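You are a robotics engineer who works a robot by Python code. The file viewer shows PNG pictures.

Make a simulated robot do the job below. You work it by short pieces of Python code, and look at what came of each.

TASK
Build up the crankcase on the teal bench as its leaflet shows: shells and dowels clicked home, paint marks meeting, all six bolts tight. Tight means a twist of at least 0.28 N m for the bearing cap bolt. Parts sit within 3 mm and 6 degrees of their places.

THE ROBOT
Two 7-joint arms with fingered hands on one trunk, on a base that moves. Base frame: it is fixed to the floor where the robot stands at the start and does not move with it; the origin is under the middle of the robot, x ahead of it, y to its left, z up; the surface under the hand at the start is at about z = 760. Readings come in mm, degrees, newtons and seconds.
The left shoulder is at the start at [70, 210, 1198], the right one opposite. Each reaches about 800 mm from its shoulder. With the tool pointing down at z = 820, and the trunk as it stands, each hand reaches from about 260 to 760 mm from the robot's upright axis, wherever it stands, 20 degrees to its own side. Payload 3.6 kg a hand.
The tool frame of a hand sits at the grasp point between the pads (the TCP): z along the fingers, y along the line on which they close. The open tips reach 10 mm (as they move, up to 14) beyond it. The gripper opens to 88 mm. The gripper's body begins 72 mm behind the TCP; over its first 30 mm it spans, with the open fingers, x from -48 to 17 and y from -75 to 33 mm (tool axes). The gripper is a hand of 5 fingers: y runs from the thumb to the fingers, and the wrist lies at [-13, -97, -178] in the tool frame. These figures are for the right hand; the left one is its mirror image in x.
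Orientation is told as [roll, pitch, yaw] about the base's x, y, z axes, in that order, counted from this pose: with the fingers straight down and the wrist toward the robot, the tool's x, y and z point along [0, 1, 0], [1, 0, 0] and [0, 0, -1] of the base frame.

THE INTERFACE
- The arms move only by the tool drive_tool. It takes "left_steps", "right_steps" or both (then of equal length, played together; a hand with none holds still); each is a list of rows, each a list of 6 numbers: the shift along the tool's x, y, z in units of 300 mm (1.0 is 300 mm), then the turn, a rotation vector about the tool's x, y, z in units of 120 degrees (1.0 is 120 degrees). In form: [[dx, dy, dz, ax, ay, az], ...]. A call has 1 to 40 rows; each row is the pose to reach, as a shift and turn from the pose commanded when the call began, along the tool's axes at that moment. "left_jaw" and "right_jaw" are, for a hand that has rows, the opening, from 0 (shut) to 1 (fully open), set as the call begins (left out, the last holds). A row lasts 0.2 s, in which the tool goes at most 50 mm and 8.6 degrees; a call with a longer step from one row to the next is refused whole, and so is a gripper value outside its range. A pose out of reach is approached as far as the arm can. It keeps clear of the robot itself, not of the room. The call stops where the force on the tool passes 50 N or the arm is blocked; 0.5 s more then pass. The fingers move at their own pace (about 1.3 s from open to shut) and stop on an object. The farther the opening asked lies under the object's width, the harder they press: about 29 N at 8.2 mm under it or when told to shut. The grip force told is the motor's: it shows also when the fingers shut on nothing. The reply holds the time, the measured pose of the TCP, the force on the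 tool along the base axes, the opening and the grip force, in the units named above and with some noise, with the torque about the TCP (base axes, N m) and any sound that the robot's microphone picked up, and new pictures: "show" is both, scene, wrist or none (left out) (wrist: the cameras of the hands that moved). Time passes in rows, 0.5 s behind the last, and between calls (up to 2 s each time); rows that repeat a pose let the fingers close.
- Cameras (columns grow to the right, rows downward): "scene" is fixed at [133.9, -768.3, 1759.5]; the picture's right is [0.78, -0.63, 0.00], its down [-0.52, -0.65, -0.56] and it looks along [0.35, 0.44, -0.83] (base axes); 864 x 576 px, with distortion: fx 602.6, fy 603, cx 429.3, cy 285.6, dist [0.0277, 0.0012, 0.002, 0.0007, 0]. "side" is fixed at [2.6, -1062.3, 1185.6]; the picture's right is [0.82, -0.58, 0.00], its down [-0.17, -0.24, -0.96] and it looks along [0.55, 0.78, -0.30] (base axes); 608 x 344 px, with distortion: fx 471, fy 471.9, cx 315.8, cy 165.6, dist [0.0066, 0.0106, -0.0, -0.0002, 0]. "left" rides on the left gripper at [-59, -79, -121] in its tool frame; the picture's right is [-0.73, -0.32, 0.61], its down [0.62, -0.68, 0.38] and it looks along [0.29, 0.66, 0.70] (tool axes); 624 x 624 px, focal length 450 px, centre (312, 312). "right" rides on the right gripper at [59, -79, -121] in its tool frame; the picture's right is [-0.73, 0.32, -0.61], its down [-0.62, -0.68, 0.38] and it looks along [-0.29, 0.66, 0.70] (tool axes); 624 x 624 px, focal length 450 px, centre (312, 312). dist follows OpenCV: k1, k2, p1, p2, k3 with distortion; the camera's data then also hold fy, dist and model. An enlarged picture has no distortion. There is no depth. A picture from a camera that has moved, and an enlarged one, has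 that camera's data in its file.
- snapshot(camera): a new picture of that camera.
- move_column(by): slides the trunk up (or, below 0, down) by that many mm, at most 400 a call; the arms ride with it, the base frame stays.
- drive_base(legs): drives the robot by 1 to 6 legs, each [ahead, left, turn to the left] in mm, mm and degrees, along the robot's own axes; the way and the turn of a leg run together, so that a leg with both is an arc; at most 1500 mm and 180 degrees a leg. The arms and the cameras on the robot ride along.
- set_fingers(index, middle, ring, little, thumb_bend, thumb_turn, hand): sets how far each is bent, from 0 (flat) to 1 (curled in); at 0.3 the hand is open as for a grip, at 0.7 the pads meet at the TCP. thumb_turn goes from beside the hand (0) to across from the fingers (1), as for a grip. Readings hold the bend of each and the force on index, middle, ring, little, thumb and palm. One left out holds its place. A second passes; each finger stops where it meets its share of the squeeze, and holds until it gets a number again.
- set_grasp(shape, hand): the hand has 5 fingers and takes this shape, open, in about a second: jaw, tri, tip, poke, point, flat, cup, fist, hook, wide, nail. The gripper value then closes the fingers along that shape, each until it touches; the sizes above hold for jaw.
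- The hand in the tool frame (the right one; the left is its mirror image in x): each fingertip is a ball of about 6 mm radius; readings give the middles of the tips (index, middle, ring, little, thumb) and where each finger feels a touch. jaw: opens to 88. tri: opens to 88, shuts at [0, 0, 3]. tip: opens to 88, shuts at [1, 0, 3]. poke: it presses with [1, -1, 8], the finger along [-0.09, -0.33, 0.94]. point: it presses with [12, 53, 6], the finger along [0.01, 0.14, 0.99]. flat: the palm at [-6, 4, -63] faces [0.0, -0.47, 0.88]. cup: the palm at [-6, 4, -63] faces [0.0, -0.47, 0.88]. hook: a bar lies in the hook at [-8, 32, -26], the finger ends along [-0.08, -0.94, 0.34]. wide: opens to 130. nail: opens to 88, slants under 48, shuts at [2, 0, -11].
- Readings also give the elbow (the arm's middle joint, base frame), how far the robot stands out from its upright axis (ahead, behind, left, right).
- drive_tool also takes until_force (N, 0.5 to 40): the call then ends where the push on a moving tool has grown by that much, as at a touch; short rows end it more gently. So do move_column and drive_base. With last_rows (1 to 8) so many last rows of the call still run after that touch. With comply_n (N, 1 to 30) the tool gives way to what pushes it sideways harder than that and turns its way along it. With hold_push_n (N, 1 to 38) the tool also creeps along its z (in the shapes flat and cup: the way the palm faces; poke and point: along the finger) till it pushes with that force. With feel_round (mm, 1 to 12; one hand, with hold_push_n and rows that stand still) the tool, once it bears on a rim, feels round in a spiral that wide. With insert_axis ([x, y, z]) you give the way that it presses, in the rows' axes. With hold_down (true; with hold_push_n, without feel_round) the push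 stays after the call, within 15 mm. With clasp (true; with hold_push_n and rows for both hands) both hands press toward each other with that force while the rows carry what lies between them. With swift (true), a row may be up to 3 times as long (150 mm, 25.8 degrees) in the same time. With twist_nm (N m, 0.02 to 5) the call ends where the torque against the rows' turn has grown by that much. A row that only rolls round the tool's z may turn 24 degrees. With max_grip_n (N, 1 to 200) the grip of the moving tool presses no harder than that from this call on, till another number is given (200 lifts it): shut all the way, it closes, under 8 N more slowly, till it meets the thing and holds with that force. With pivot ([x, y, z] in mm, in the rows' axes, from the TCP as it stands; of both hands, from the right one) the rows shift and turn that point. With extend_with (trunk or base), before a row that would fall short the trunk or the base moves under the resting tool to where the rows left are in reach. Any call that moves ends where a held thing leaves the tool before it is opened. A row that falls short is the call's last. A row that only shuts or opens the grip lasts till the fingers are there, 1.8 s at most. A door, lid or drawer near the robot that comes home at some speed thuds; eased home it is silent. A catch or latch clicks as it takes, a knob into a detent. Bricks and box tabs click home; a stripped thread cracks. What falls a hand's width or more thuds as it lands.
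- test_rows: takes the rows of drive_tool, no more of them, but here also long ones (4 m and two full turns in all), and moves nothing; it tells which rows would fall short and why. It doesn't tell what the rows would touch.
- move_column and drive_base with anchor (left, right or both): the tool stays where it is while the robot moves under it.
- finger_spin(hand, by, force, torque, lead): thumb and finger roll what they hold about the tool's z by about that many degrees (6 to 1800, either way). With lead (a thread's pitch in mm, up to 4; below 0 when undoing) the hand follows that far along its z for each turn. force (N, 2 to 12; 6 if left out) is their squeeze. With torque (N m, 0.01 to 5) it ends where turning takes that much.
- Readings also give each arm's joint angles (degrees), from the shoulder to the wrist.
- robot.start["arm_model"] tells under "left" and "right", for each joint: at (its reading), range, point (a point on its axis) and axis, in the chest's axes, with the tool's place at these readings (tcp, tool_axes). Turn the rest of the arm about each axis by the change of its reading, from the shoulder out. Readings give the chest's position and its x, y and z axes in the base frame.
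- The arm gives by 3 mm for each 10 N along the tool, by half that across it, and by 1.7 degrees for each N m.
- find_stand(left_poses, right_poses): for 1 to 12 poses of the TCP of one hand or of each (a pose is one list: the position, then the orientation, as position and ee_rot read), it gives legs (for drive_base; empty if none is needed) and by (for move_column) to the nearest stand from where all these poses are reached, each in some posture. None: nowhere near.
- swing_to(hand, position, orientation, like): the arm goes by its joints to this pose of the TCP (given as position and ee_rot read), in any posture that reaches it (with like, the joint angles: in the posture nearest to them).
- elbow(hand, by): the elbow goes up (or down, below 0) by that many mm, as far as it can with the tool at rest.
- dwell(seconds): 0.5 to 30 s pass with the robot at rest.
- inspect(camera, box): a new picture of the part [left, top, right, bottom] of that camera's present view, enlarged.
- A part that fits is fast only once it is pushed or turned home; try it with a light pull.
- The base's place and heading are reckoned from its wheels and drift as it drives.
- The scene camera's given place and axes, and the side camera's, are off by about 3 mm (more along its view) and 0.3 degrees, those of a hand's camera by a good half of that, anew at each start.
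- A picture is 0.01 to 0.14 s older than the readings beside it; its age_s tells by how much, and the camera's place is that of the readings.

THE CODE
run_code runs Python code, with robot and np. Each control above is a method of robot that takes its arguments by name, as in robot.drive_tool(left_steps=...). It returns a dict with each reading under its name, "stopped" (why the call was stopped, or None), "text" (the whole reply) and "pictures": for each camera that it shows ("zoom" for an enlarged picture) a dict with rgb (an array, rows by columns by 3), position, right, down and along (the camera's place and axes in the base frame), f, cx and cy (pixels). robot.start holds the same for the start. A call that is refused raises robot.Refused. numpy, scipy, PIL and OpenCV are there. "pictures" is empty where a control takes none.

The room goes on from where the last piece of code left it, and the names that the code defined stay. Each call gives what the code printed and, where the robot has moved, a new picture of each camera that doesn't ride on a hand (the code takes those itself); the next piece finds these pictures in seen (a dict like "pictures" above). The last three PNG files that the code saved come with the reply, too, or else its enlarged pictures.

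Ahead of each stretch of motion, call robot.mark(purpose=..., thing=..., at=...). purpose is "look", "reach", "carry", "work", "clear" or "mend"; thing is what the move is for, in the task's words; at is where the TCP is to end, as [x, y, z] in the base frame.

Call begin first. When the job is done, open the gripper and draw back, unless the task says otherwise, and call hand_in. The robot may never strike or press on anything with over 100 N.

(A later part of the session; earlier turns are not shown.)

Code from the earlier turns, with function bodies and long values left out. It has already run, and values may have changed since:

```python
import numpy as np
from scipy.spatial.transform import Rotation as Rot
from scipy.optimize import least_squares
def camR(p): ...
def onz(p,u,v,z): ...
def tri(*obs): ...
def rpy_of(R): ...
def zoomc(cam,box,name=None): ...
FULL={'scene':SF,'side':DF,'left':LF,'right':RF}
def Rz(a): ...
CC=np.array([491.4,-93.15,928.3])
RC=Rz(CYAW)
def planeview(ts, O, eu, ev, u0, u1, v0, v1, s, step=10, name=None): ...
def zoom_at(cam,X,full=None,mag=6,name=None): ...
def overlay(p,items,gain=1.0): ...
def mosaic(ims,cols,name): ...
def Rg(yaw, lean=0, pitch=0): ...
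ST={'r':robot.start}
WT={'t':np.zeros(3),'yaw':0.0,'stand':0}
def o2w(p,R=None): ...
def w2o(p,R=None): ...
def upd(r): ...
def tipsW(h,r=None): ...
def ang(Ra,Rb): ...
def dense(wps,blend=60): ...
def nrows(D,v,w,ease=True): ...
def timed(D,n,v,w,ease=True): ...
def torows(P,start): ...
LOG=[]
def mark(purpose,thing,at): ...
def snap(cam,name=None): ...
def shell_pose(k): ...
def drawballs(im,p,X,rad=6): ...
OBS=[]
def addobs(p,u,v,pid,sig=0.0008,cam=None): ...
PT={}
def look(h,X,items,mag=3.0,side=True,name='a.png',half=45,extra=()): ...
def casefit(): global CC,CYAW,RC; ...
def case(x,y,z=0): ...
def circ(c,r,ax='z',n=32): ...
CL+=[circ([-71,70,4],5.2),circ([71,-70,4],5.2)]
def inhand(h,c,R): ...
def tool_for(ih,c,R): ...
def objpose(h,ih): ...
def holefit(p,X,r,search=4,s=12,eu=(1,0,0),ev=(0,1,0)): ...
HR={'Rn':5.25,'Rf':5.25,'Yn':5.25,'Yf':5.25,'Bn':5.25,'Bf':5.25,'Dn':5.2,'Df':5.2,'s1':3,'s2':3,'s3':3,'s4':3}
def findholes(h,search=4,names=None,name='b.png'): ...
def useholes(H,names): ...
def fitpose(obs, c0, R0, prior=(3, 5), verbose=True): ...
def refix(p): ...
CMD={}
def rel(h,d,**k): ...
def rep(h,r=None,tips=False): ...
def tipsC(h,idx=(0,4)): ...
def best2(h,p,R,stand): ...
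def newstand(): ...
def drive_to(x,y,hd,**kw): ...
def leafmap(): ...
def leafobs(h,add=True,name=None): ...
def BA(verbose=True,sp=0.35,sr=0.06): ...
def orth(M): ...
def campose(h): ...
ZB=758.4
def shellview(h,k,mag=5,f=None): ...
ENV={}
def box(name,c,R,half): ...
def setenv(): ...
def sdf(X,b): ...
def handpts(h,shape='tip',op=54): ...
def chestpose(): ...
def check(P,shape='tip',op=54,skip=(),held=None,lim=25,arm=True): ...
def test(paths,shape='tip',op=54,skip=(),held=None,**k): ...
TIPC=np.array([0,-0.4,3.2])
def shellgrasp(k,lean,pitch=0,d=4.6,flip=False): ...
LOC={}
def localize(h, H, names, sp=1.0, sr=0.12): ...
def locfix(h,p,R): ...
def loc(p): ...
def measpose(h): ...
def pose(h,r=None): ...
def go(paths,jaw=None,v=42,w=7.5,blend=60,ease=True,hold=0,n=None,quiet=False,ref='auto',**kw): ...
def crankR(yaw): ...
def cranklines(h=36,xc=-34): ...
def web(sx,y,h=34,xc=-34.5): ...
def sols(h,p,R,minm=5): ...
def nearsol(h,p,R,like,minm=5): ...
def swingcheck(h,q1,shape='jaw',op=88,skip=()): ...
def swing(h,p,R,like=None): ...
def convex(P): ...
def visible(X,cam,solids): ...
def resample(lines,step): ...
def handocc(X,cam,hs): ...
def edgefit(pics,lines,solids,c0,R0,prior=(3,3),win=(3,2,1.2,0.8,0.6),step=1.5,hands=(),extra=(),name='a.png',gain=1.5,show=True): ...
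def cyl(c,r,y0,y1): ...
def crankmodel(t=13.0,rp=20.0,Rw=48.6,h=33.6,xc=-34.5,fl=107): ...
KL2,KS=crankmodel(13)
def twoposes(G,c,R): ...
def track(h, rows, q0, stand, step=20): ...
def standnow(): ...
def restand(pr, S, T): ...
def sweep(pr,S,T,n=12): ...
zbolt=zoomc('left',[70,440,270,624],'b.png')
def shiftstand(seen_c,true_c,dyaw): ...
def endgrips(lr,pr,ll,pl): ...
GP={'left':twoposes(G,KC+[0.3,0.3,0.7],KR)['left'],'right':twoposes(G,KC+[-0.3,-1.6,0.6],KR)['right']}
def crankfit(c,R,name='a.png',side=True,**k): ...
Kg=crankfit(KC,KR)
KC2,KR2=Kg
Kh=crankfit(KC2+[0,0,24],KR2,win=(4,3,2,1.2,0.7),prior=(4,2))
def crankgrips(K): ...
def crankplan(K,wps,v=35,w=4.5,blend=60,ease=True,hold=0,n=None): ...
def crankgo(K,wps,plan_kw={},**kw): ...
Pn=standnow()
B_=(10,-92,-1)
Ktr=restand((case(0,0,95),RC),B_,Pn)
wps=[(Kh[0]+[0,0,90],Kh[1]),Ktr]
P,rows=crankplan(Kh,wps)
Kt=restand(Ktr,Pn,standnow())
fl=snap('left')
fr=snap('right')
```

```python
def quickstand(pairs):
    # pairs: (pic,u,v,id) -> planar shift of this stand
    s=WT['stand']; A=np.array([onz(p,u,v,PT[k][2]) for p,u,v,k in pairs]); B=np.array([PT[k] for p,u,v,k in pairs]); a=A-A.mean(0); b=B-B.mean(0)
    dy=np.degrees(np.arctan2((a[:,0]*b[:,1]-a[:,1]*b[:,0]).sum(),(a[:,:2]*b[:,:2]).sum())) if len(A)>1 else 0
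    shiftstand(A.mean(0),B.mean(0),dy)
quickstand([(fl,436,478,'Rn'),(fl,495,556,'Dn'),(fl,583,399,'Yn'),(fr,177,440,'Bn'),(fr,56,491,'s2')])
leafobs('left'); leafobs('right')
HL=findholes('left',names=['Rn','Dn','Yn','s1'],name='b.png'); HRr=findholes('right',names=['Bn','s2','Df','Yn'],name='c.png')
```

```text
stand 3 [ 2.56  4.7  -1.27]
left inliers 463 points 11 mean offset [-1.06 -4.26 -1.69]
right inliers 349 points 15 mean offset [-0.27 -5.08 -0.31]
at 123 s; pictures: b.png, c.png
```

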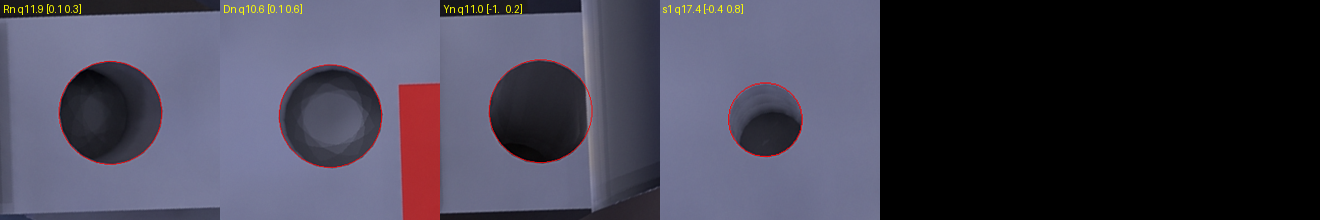

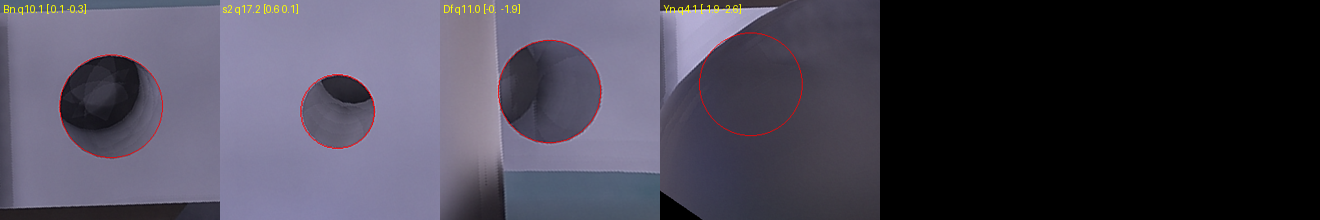

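```python
zboltF=refix(zbolt)
useholes(HL,['Rn','Dn','Yn','s1']); useholes(HRr,['Bn','s2','Df']); BA(sp=0.7,sr=0.1); casefit(); setenv()
for k in('crank',): ENV.pop(k,None)
def localize2(h,H,names):
    # localize with this shot's holes and leaflet points
    pos=np.round(H[names[0]][0]['raw']['position'],1); obs=[o for o in OBS if o['cam']==h and np.allclose(np.round(o['pos'],1),pos)]
    p0=o2w(campose(h)[0]); z=refix(H[names[0]][0]); o_=np.array(z['position']); Rc=camR(z)
    def f(x):
        Q=Rot.from_rotvec(np.radians(x[3:])).as_matrix(); r=[]
        for o in obs:
            o2=p0+x[:3]+Q@(o_-p0); d2=Q@Rc.T@o['dir']; e=PT[o['id']]-o2; r+=list((e-d2*(e@d2))/(0.15 if o['id'] in HR else 0.5))
        return np.r_[r,x[:3]/1.0,x[3:]/0.2]
    x=least_squares(f,np.zeros(6),loss='soft_l1').x; LOC[h]=(ST['r']['clock'],p0,x[:3],Rot.from_rotvec(np.radians(x[3:])).as_matrix()); print('localize',h,x,len(obs))
localize2('left',HL,['Rn']); localize2('right',HRr,['Bn'])
pl,Rl=pose('left'); pr,Rr=pose('right'); K0=((pl+pr)/2+[12,3,12],Rz(rpy_of(Rl)[2])); print(K0[0])
sd=zoom_at('side',K0[0],None,5)
K1=edgefit([sd],KL2,KS,*K0,hands=('left','right'),prior=(4,1),win=(6,4,3,2,1.2),show=False)
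Kh=crankfit(*K1,win=(4,3,2,1.2,0.7),prior=(4,2))
print((Kh[0]-CC)@RC,Rot.from_matrix(RC.T@Kh[1]).as_euler('xyz',degrees=True))
```

```text
CORR {'scene': array([ 2.08, -2.96, -2.81, -0.46, -0.28, -0.09]), 'side': array([ 0.13, -1.39,  0.38,  0.01, -0.  ,  0.14]), 'left': array([-1.17, -1.27,  0.43, -0.03,  0.06, -0.04]), 'right': array([-1.63,  0.06, -2.98, -0.05, -0.08, -0.06])} 
STANDS {0: array([0., 0., 0.]), 1: array([-0.61, -1.45,  0.38]), 2: array([-0., -0., -0.]), 3: array([ 1.1 , -1.12, -0.52])} mean shift [-0.1  -0.05 -0.1 ] rms 0.14 it 11
worst [('g1b', 'right', 0, 1.15), ('lix', 'scene', 0, 0.82), ('lth', 'side', 0, 0.67), ('g1d', 'side', 0, 0.56), ('g1a', 'right', 0, 0.5)]
  shot left 3 [ 425.7  -11.6 1153.9] [-0.19 -0.51  0.03 -0.07  0.01  0.02]
  shot right 3 [ 441.5 -188.8 1159.3] [-0.23  0.3  -0.34  0.01  0.04  0.02]
case [492.38 -93.54 928.21] -1.16
localize left [ 0.64 -0.17  0.26 -0.05 -0.06  0.  ] 15
localize right [-0.55  0.16  0.17  0.03  0.04  0.04] 18
[ 494.35 -100.67 1021.66]
edgefit [ 483.65 -118.9  1025.93] [ 0.22 -0.27 -2.55] d [-10.7  -18.24   4.27   0.21  -0.28  -0.59] n [747] med 0.24
edgefit [ 483.42 -119.19 1026.09] [ 0.39 -0.33 -2.57] d [-0.23 -0.28  0.16  0.16 -0.06 -0.02] n [146, 176, 632] med 0.21
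[ -8.45 -25.82  97.88] [ 0.39 -0.33 -1.41]
at 123 s; pictures: a.png
```

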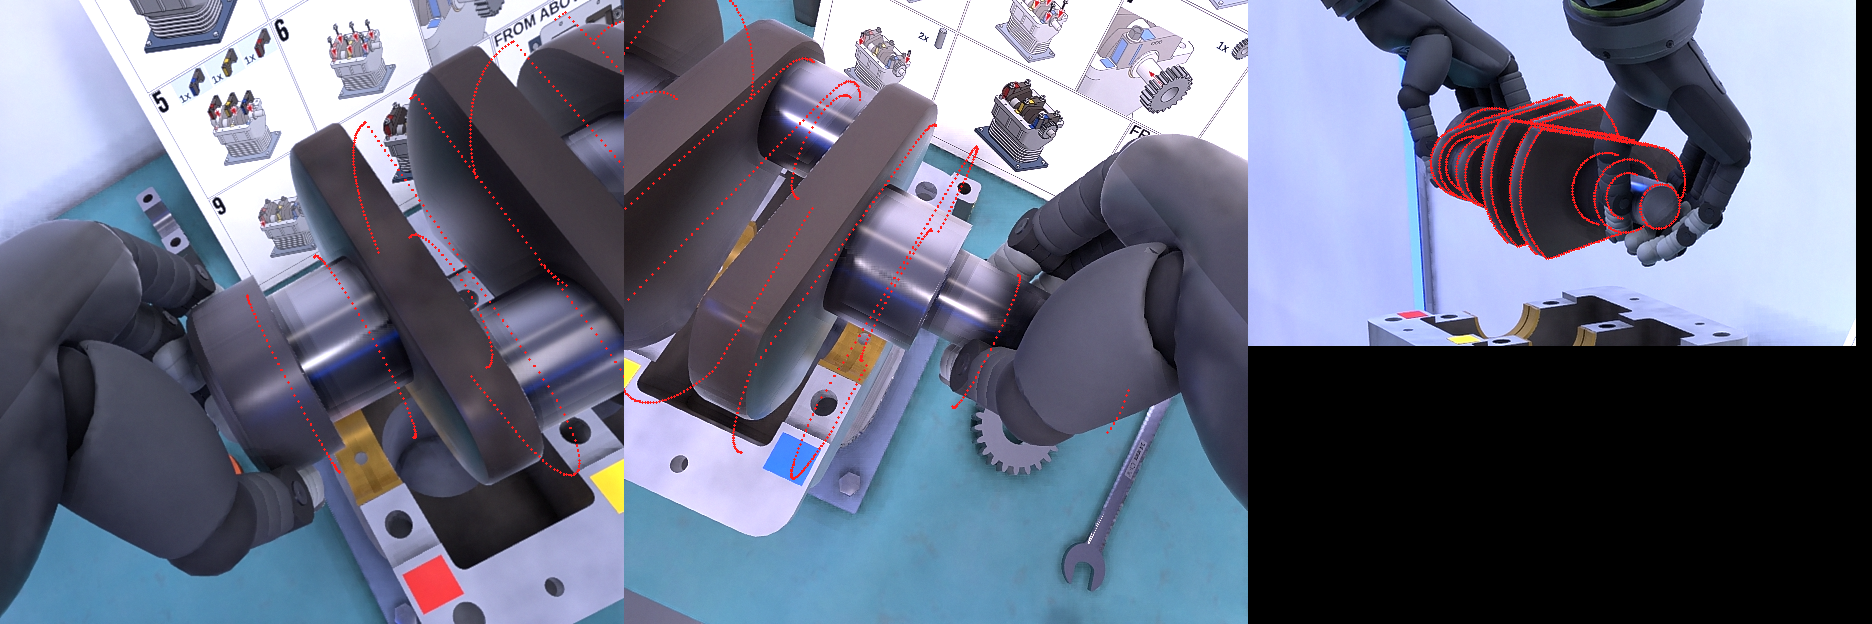

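```python
Kh=crankfit(np.array([493,-101,1022.]),K1[1],win=(5,4,3,2,1.2,0.7),prior=(3,2))
def incase(K): print('in case',(K[0]-CC)@RC,Rot.from_matrix(RC.T@K[1]).as_euler('xyz',degrees=True))
incase(Kh)
for h in GP: print(h,(tipsW(h)-Kh[0])@Kh[1])
```

```text
edgefit [ 490.63 -103.08 1023.49] [ 0.5  -0.76 -2.01] d [-2.37 -2.08  1.49  0.26 -0.5   0.55] n [580, 448, 574] med 0.19
in case [-1.56 -9.57 95.28] [ 0.5  -0.76 -0.85]
left [[ 21.95  96.59 -20.1 ]
 [  1.26 112.94 -20.06]
 [  6.74 125.12 -23.68]
 [  9.25 141.32 -18.62]
 [-26.23 103.3  -12.31]]
right [[  -2.35  -99.34  -14.71]
 [  -8.68 -113.03  -18.7 ]
 [  -8.79 -126.75  -21.76]
 [  -6.48 -142.04  -17.04]
 [ -13.45 -105.42  -11.29]]
at 123 s; pictures: a.png
```

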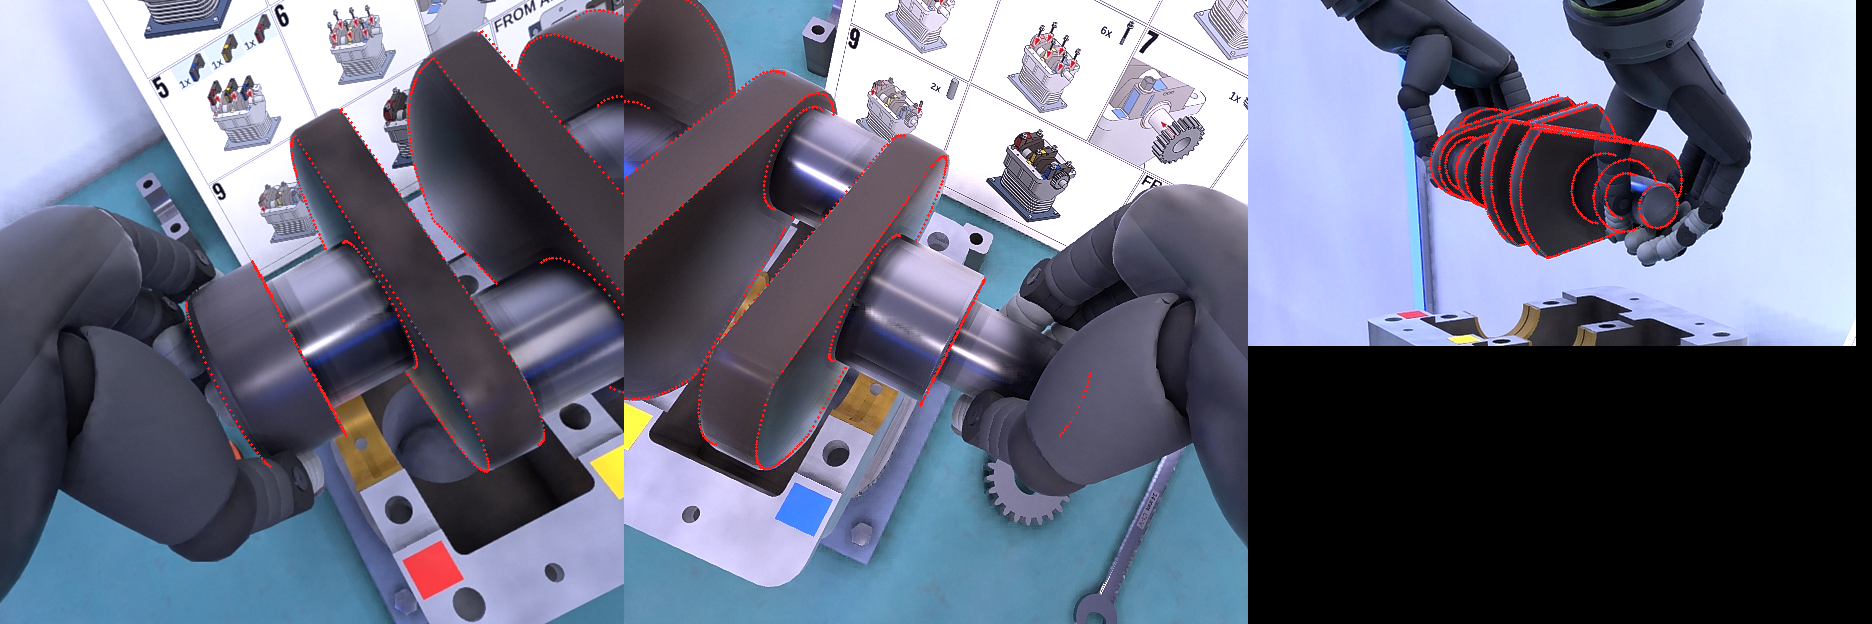

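```python
mark('carry','crankshaft',case(0,-105,-7))
crankgo(Kh,[(case(0,0,62),RC),(case(0,0,38),RC)],dict(v=14,w=1,blend=15,hold=1))
def autoloc(h,names,qmin=8,name=None):
    H=findholes(h,names=names,name=name or '_tmp.png'); ok=[k for k in H if H[k][2]>qmin and np.linalg.norm(H[k][1]-PT[k])<3.8]
    print(h,{k:(round(float(H[k][2])),np.round(H[k][1]-PT[k],1)[:2].tolist()) for k in H})
    if len(ok)>=2: localize(h,H,ok)
    return H,ok
autoloc('left',['Rn','Dn','Yn','s1'],name='b.png'); autoloc('right',['Bn','s2','Df'],name='c.png')
Kh=crankfit(case(0,0,38),RC,win=(3,2,1.2,0.7),prior=(3,2)); incase(Kh)
```

```text
t=125.3 left p=[485.06  11.31 951.9 ] rpy=[-18.2    9.95  -1.16] F=[  0.    4.7 -17. ] T=[0.12 0.13 0.19] w=26.6 g=29.5 ff=[22.5, 8.5, 0.1, 0.0, 21.4, 0.0] q=[104.6, 49.0, -123.0, 123.2, 55.3, -47.1, 98.1] cz=1212.3
   meas-cmd [ 0.53  1.33 -0.37] 0.12 rows 8
t=125.3 right p=[ 482.15 -196.55  954.03] rpy=[19.73 16.3  -1.6 ] F=[  0.   -4.3 -13.8] T=[ 0.02  0.09 -0.16] w=4.7 g=29.0 ff=[25.6, 1.6, 0.0, 0.0, 22.0, 0.1] q=[96.1, 46.9, -111.0, 116.7, 67.6, -51.3, 86.7] cz=1212.3
   meas-cmd [-0.86  2.06  1.27] 0.39 rows 8
left {'Rn': (11, [0.4, 1.3]), 'Dn': (12, [0.4, 1.2])}
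localize left [-0.39 -1.2  -0.01 -0.01  0.   -0.01] res [0.06 0.04]
right {'Bn': (8, [0.6, 1.5]), 's2': (17, [0.4, 1.7]), 'Df': (17, [1.1, 1.3])}
localize right [-0.5  -1.37 -0.8  -0.01 -0.    0.05] res [0.04 0.02]
edgefit [491.73 -92.33 966.59] [-0.43 -0.15 -1.27] d [-0.65  1.21  0.38 -0.43 -0.14 -0.11] n [557, 440, 574] med 0.2
in case [-0.68  1.2  38.38] [-0.43 -0.15 -0.11]
at 125 s; pictures: scene, side, b.png, c.png, a.png
```

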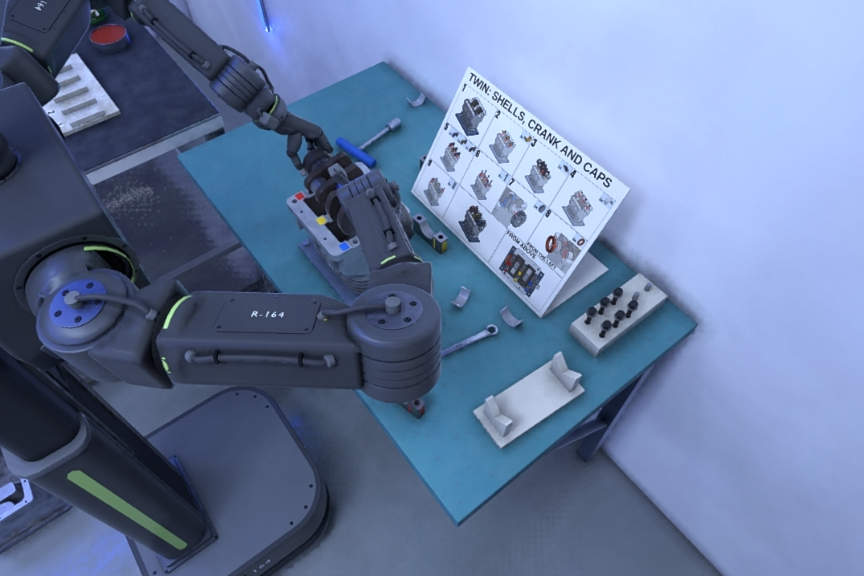

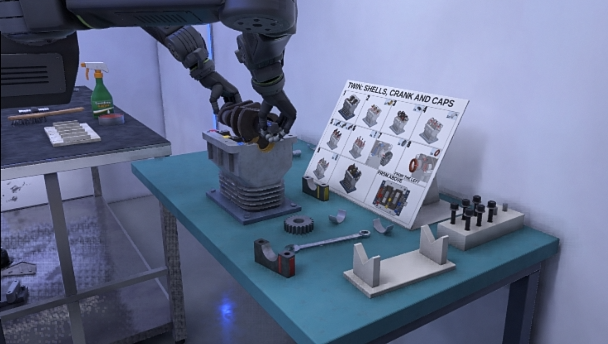

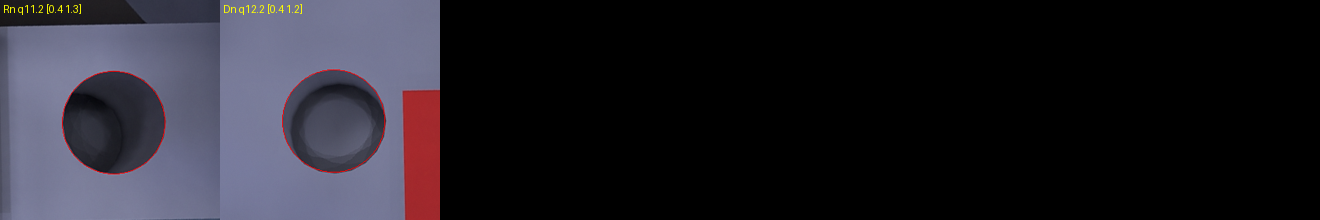

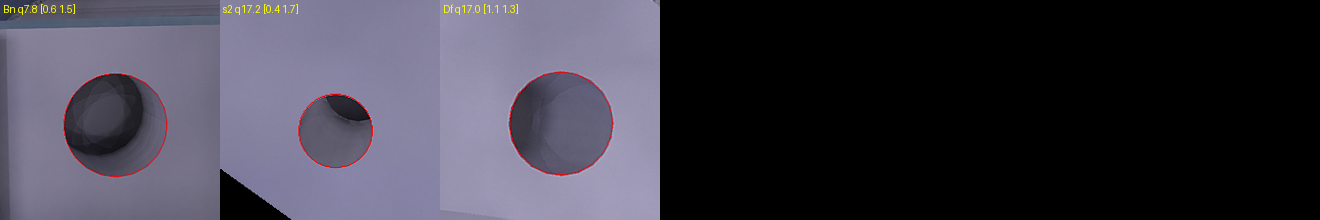

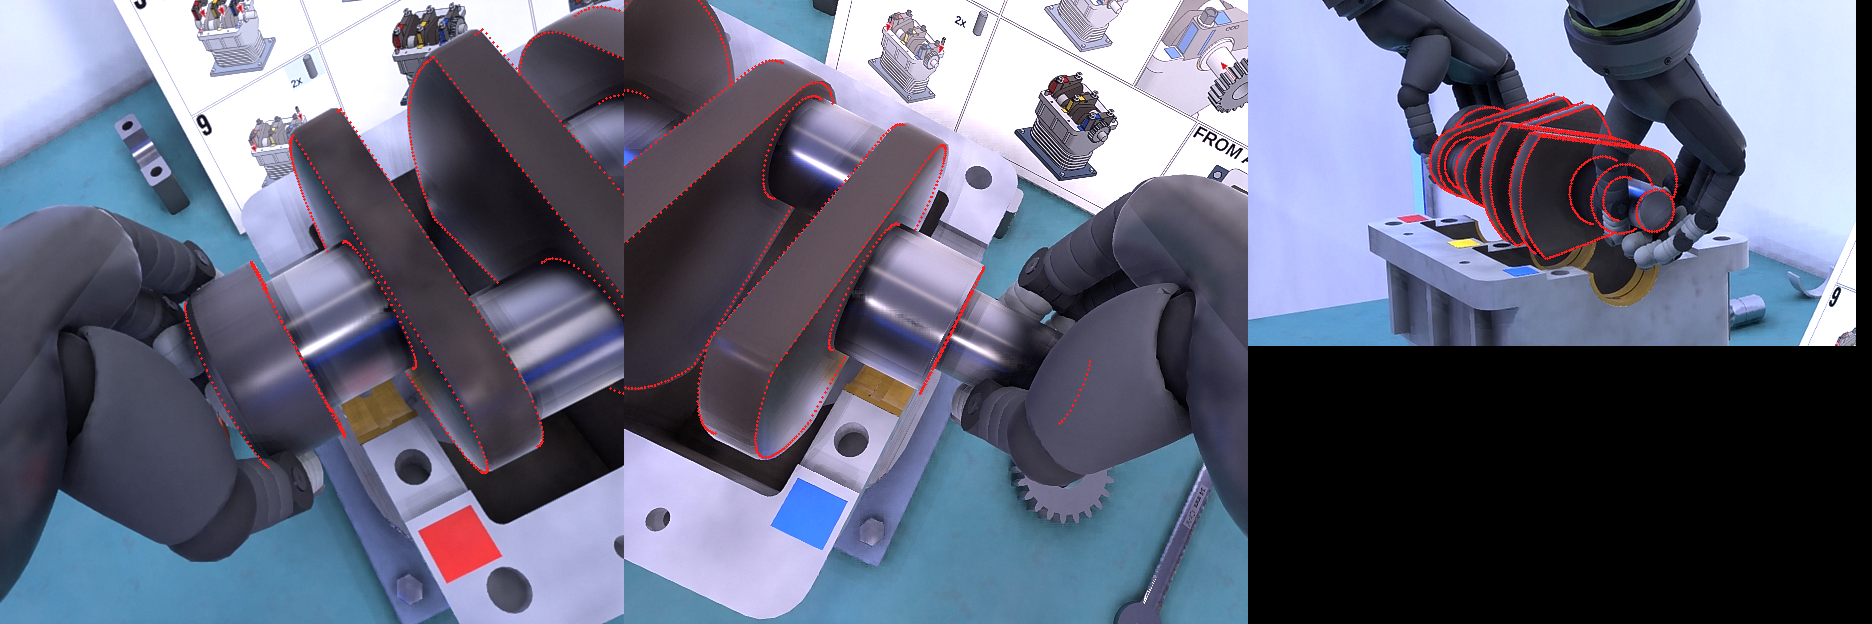

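```python
r=crankgo(Kh,[(case(0,0,33),RC),(case(0,0,-3),RC)],dict(v=4,w=1,blend=3,ease=False),until_force=8)
z_now=(pose('left')[0][2]+pose('right')[0][2])/2-952.9+38.4; print(z_now)
autoloc('left',['Rn','Dn','Yn','s1'],name='b.png'); autoloc('right',['Bn','s2','Df'],name='c.png')
Kh=crankfit(case(0,0,max(z_now,0)),RC,win=(3,2,1.2,0.7),prior=(3,2),extra=[(CC,RC,[convex([[x,y,z] for x in(-85,85) for y in(-85,85) for z in(-100,0)])])]); incase(Kh)
```

```text
t=127.9 left p=[484.06  10.93 914.6 ] rpy=[-18.33   9.71  -1.21] F=[  0.    3.3 -12.2] T=[0.11 0.06 0.21] w=26.7 g=28.4 ff=[20.8, 8.0, 0.0, 0.0, 21.1, 0.0] q=[99.8, 47.4, -124.6, 120.7, 48.3, -44.7, 102.0] cz=1210.2
   meas-cmd [-0.9   2.06  2.91] 0.62 rows 11
t=127.9 right p=[ 482.61 -196.97  914.02] rpy=[20.61 16.24 -1.32] F=[ -1.6  -3.3 -10.1] T=[ 0.01  0.05 -0.12] w=4.7 g=28.9 ff=[21.6, 2.0, 0.1, 0.1, 21.9, 0.0] q=[92.0, 45.8, -113.6, 114.0, 62.3, -46.7, 88.5] cz=1210.2
   meas-cmd [-1.23  2.76  3.42] 0.49 rows 11
-0.1893863816756962
left {'Rn': (12, [1.4, 1.2]), 'Dn': (14, [1.4, 1.1])}
localize left [-1.35 -1.13 -0.12  0.   -0.   -0.01] res [0.03 0.01]
right {'Bn': (8, [1.6, 0.9]), 'Df': (19, [2.2, 0.8])}
edgefit [492.31 -93.14 929.07] [-0.13  0.18 -1.12] d [-0.08  0.4   0.85 -0.13  0.18  0.04] n [503, 348, 447] med 0.26
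in case [-0.08  0.39  0.85] [-0.13  0.18  0.04]
at 128 s; pictures: scene, side, b.png, c.png, a.png
```

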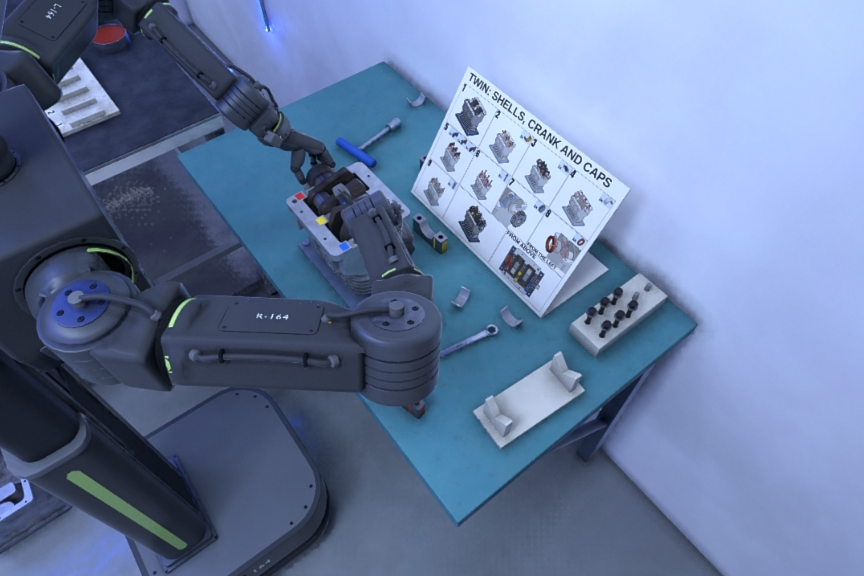

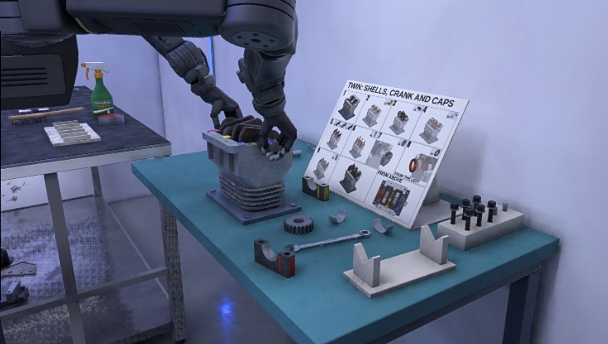

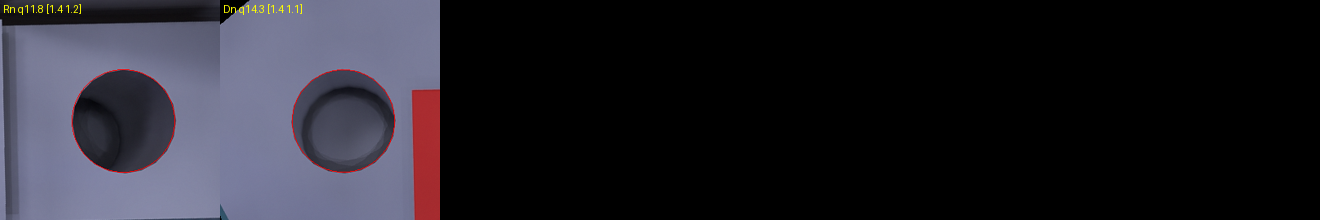

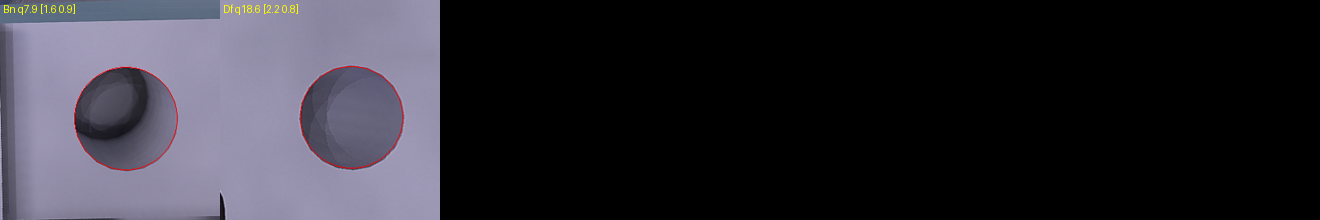

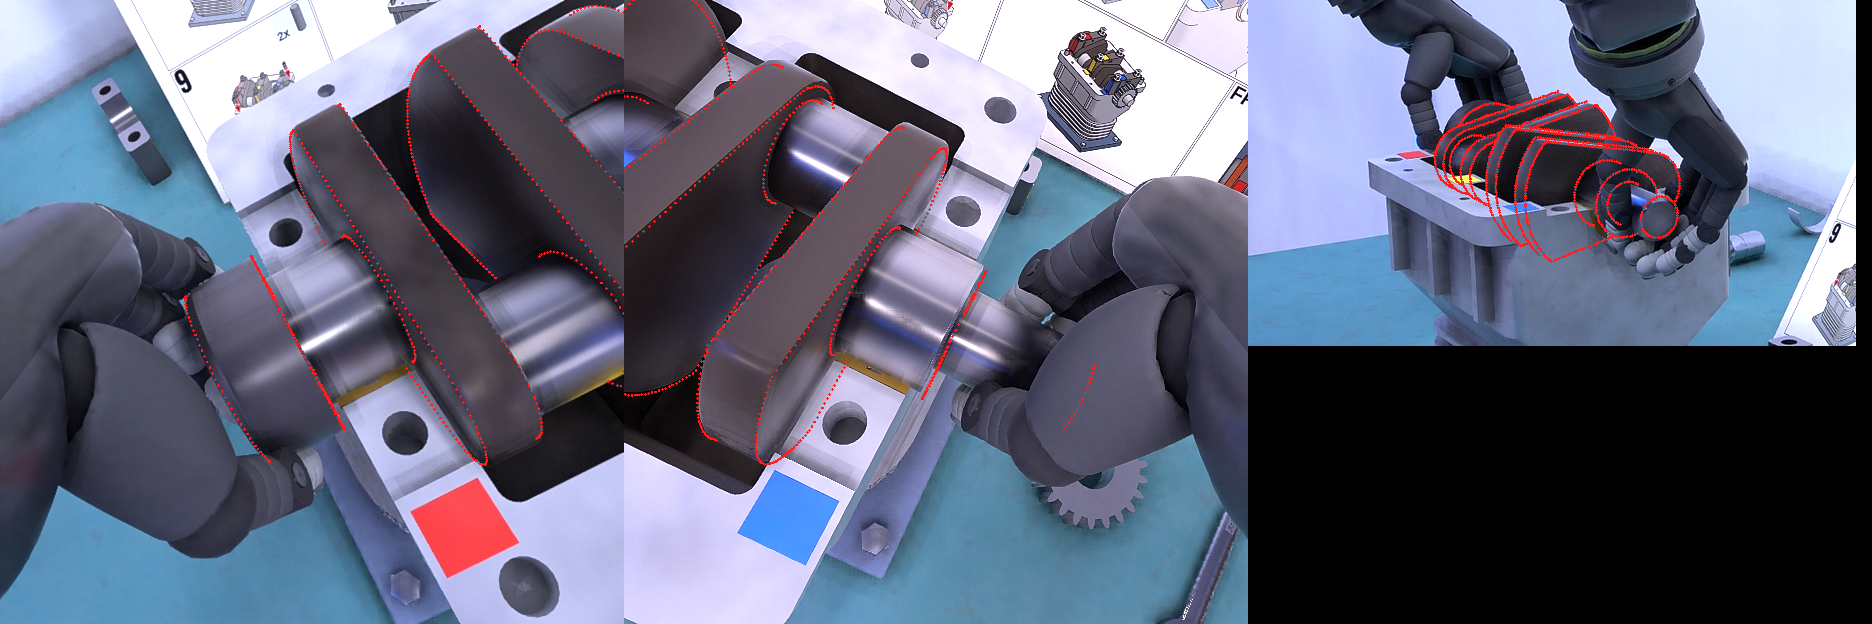

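```python
mark('clear','crankshaft',pose('right')[0]+[0,-30,60])
r=upd(robot.drive_tool(left_steps=[[0]*6],right_steps=[[0]*6],left_jaw=76/88,right_jaw=48/88)); rep('left',tips=True); rep('right',tips=True)
CASE_S=[convex([[x,y,z] for x in(-85,85) for y in(-85,85) for z in(-100,0)])]
autoloc('left',['Rn','Dn','Rf','s3'],7,name='b.png'); autoloc('right',['Bn','Bf','s4','Df'],7,name='b.png')
Kh=crankfit(case(0,0,0),RC,win=(3,2,1.2,0.7),prior=(3,4),extra=[(CC,RC,CASE_S)]); incase(Kh)
for h in GP: print(h,(tipsW(h)-Kh[0])@Kh[1])
```

```text
t=130.8 left p=[485.65  12.24 911.12] rpy=[-17.61   9.88  -1.1 ] F=[-1.  -0.7  0.3] T=[0.   0.   0.01] w=75.0 g=0.0 ff=[0.0, 0.0, 0.0, 0.1, 0.0, 0.1] q=[99.4, 46.6, -124.7, 119.5, 48.7, -44.6, 101.4] cz=1209.7
  tips [[-5.4, 43.9, 2.3], [8.8, 44.2, 2.4], [22.7, 43.5, 0.0], [36.1, 43.2, -13.3], [0.1, -45.4, 1.6]] bend [0.36, 0.35, 0.35, 0.36, 0.36, 0.98]
t=130.8 right p=[ 482.46 -196.38  910.86] rpy=[20.5  16.15 -1.06] F=[ 0.1 -0.6 -1.2] T=[ 0.03 -0.01  0.01] w=47.6 g=0.0 ff=[0.0, 0.1, 0.0, 0.0, 0.0, 0.0] q=[91.5, 45.4, -113.6, 113.3, 62.3, -46.4, 88.1] cz=1209.7
  tips [[4.6, 30.1, 3.5], [-9.2, 30.0, 2.3], [-23.0, 31.0, 0.9], [-36.0, 32.0, -9.5], [-0.9, -30.9, 1.9]] bend [0.48, 0.48, 0.48, 0.49, 0.49, 1.0]
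left {'Rn': (11, [0.2, 1.6]), 'Dn': (13, [0.0, 1.5]), 'Rf': (12, [0.5, 1.5]), 's3': (18, [0.7, 1.4])}
localize left [-0.07 -1.56 -0.55  0.01  0.   -0.  ] res [0.03 0.03 0.07 0.05]
right {'Bn': (9, [-0.1, 1.6]), 'Bf': (13, [-0.5, 1.6]), 's4': (20, [-0.5, 1.2]), 'Df': (16, [-0.6, 1.3])}
localize right [ 0.09 -1.57  0.58 -0.   -0.01  0.06] res [0.03 0.11 0.04 0.06]
edgefit [492.28 -93.25 928.74] [ 0.14  0.42 -1.5 ] d [-0.1   0.29  0.52  0.15  0.41 -0.34] n [445, 366, 495] med 0.22
in case [-0.11  0.29  0.52] [ 0.14  0.42 -0.34]
left [[ 34.16  98.6  -25.77]
 [ 33.62 112.1  -30.17]
 [ 32.5  126.06 -31.96]
 [ 33.5  142.88 -23.44]
 [-54.11 103.36 -11.98]]
right [[  21.11  -99.23  -27.31]
 [  20.12 -112.59  -30.82]
 [  20.23 -126.01  -34.44]
 [  22.73 -141.8   -29.68]
 [ -37.66 -105.37  -11.14]]
at 131 s; pictures: scene, side, b.png, a.png
```

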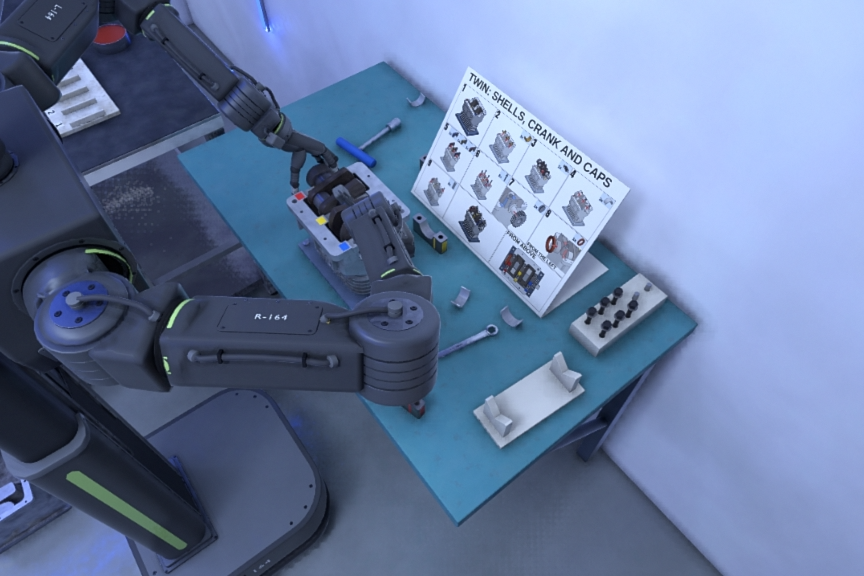

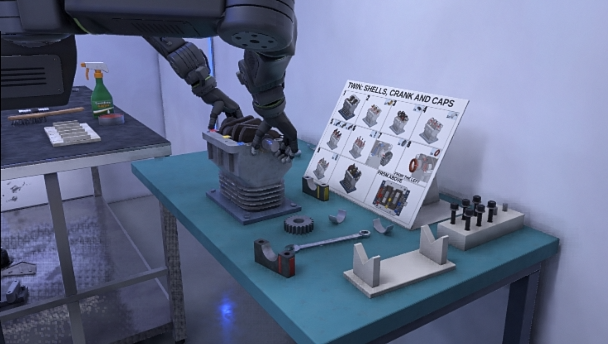

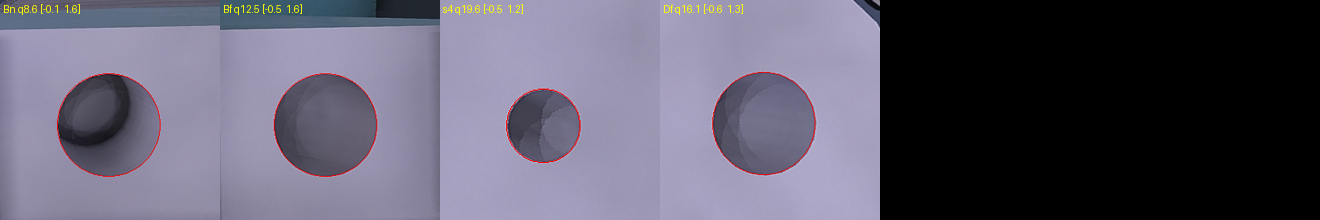

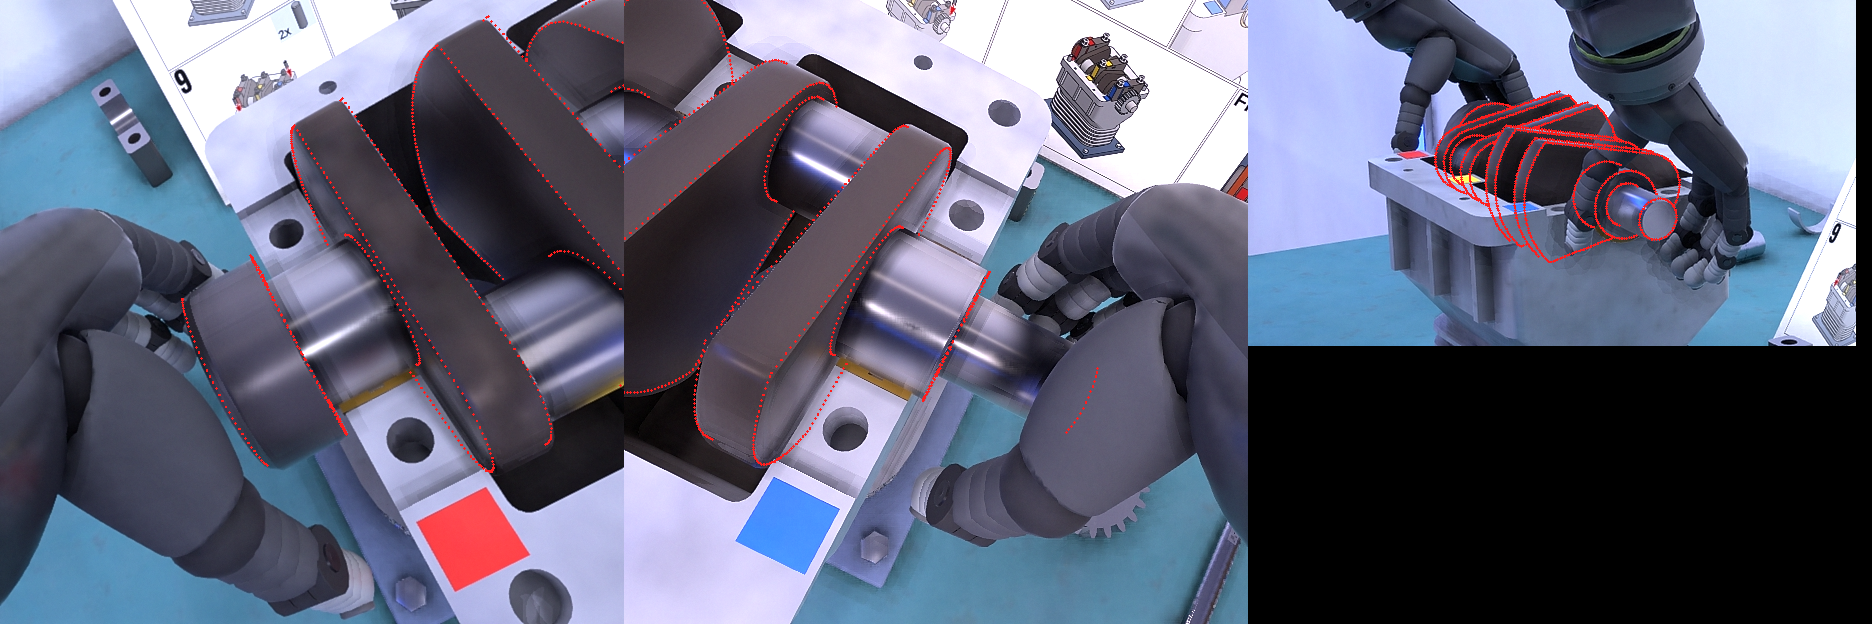

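```python
shiftstand(np.array([492.4,-92.05,928]),CC,0.0); LOC.clear()
for h in('left','right'): CMD[h]=measpose(h)
box('crankin',case(0,0,0),RC,[49,64,34]); box('nose',case(0,-100,0),RC,[13,26,13]); box('kflange',case(0,92,0),RC,[26,16,26])
SF=FULL['scene']; sc=snap('scene'); sdd=snap('side')
for nme,a,b in(('V near',(490,396),(355,241)),('V far',(558,352),(423,226))): print(nme,tri((sc,*a),(sdd,*b)))
box('stand',[548,-541,762.5],Rz(-5),[92,40,4.5]); box('v1',[476,-533,790],Rz(-5),[8,33,32]); box('v2',[626,-547,790],Rz(-5),[8,33,32])
def shellbox(k): c,R=shell_pose(k); box(k,c+[0,0,-10.5],R,[21.5,10,11])
for k in('S1','S2','S3'): shellbox(k)
def clearance(h,p,R,shape='tip',op=54,skip=()):
    S=handpts(h,shape,op); X=p+S[:,:3]@R.T; return min((float((sdf(X,b)-S[:,3]).min()),k) for k,b in ENV.items() if k not in skip)
Bs=standnow()+(1210,)
def tipat(c,Rt): return np.array(c,float)-Rt@TIPC,Rt
for lean in(-52,-48,35,38,42): print(lean,clearance('right',*tipat([500,-440,ZB+10],Rg(0,lean)),skip=[k for k in ENV if k!='bench']))
for k in('S1','S2'):
    for flip in(False,True):
        for lean in(-48,38):
            g=shellgrasp(k,lean,flip=flip); print(k,flip,lean,clearance('right',*g,skip=(k,'bench')),round(best2('right',*g,Bs)[0]))
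res=[]
for x in range(360,680,20):
  for y in range(-600,-220,20):
    for yaw in(-30,-15,0,15,30,45,60,75,90,105):
        ps=[tipat([x,y,ZB+10],Rg(yaw,l)) for l in(-48,38,0)]
        cl=min(clearance('right',*p,skip=('bench','S1'))[0] for p in ps)
        if cl>6:
            m=min(best2('right',*p,Bs)[0] for p in ps); res.append((round(m),round(cl),x,y,yaw,round(np.hypot(x-610,y+330))))
res=[r for r in res if r[0]>=8]; res.sort(key=lambda r:r[5]-3*min(r[0],25)-3*min(r[1],25)); print(res[:25])
```

```text
stand 3 [ 1.09 -2.61 -0.52]
V near (array([ 479.38, -505.98,  827.47]), [2.72, 2.72])
V far (array([ 633.21, -517.38,  819.44]), [1.62, 1.62])
-52 (2.6231322950651474, 'bench')
-48 (2.6338261212717953, 'bench')
35 (2.663830408857848, 'bench')
38 (2.6576021507213454, 'bench')
42 (2.6486289650954404, 'bench')
S1 False -48 (-39.5911351240384, 'nose') 26
S1 False 38 (16.89255153148084, 'S2') 40
S1 True -48 (-27.72639469211328, 'leaflet') -30
S1 True 38 (7.584953877217496, 'gear') -30
S2 False -48 (-2.5109599061805064, 'v1') 40
S2 False 38 (-30.95745582324395, 'leaflet') -30
S2 True -48 (-48.391537297756635, 'leaflet') -30
S2 True 38 (5.930853218188304, 'spanner') 23
[(24, 7, 580, -420, 0, 95), (9, 8, 540, -320, 45, 71), (23, 7, 560, -440, 15, 121), (22, 9, 420, -280, 15, 196), (24, 19, 380, -280, 75, 235), (26, 11, 400, -280, 45, 216), (23, 20, 380, -260, 60, 240), (24, 19, 380, -260, 75, 240), (25, 8, 400, -300, 60, 212), (26, 11, 400, -260, 45, 221), (27, 9, 400, -280, 30, 216), (27, 10, 400, -260, 30, 221), (25, 8, 400, -280, 60, 216), (22, 28, 360, -260, 75, 260), (25, 6, 400, -300, 45, 212), (23, 15, 380, -280, 60, 235), (25, 8, 400, -260, 60, 221), (23, 10, 400, -260, 75, 221), (22, 9, 400, -280, 75, 216), (18, 25, 360, -280, 90, 255), (17, 21, 380, -260, 90, 240),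 (22, 8, 400, -280, 15, 216), (19, 9, 400, -300, 75, 212), (24, 11, 380, -280, 45, 235), (15, 20, 380, -280, 90, 235)]
at 131 s; pictures: none, as the robot has not moved
```

```python
v1=zoomc('scene',[460,340,604,450]); v2=zoomc('side',[335,215,465,300])
mosaic([v1['rgb'],v2['rgb']],2,'a.png')
planeview([zoomc('scene',[370,270,600,450])],[0,0,ZB+5],[0,-1,0],[1,0,0],230,600,340,700,2.6,20,'b.png')
```

```text
at 131 s; pictures: a.png, b.png
```

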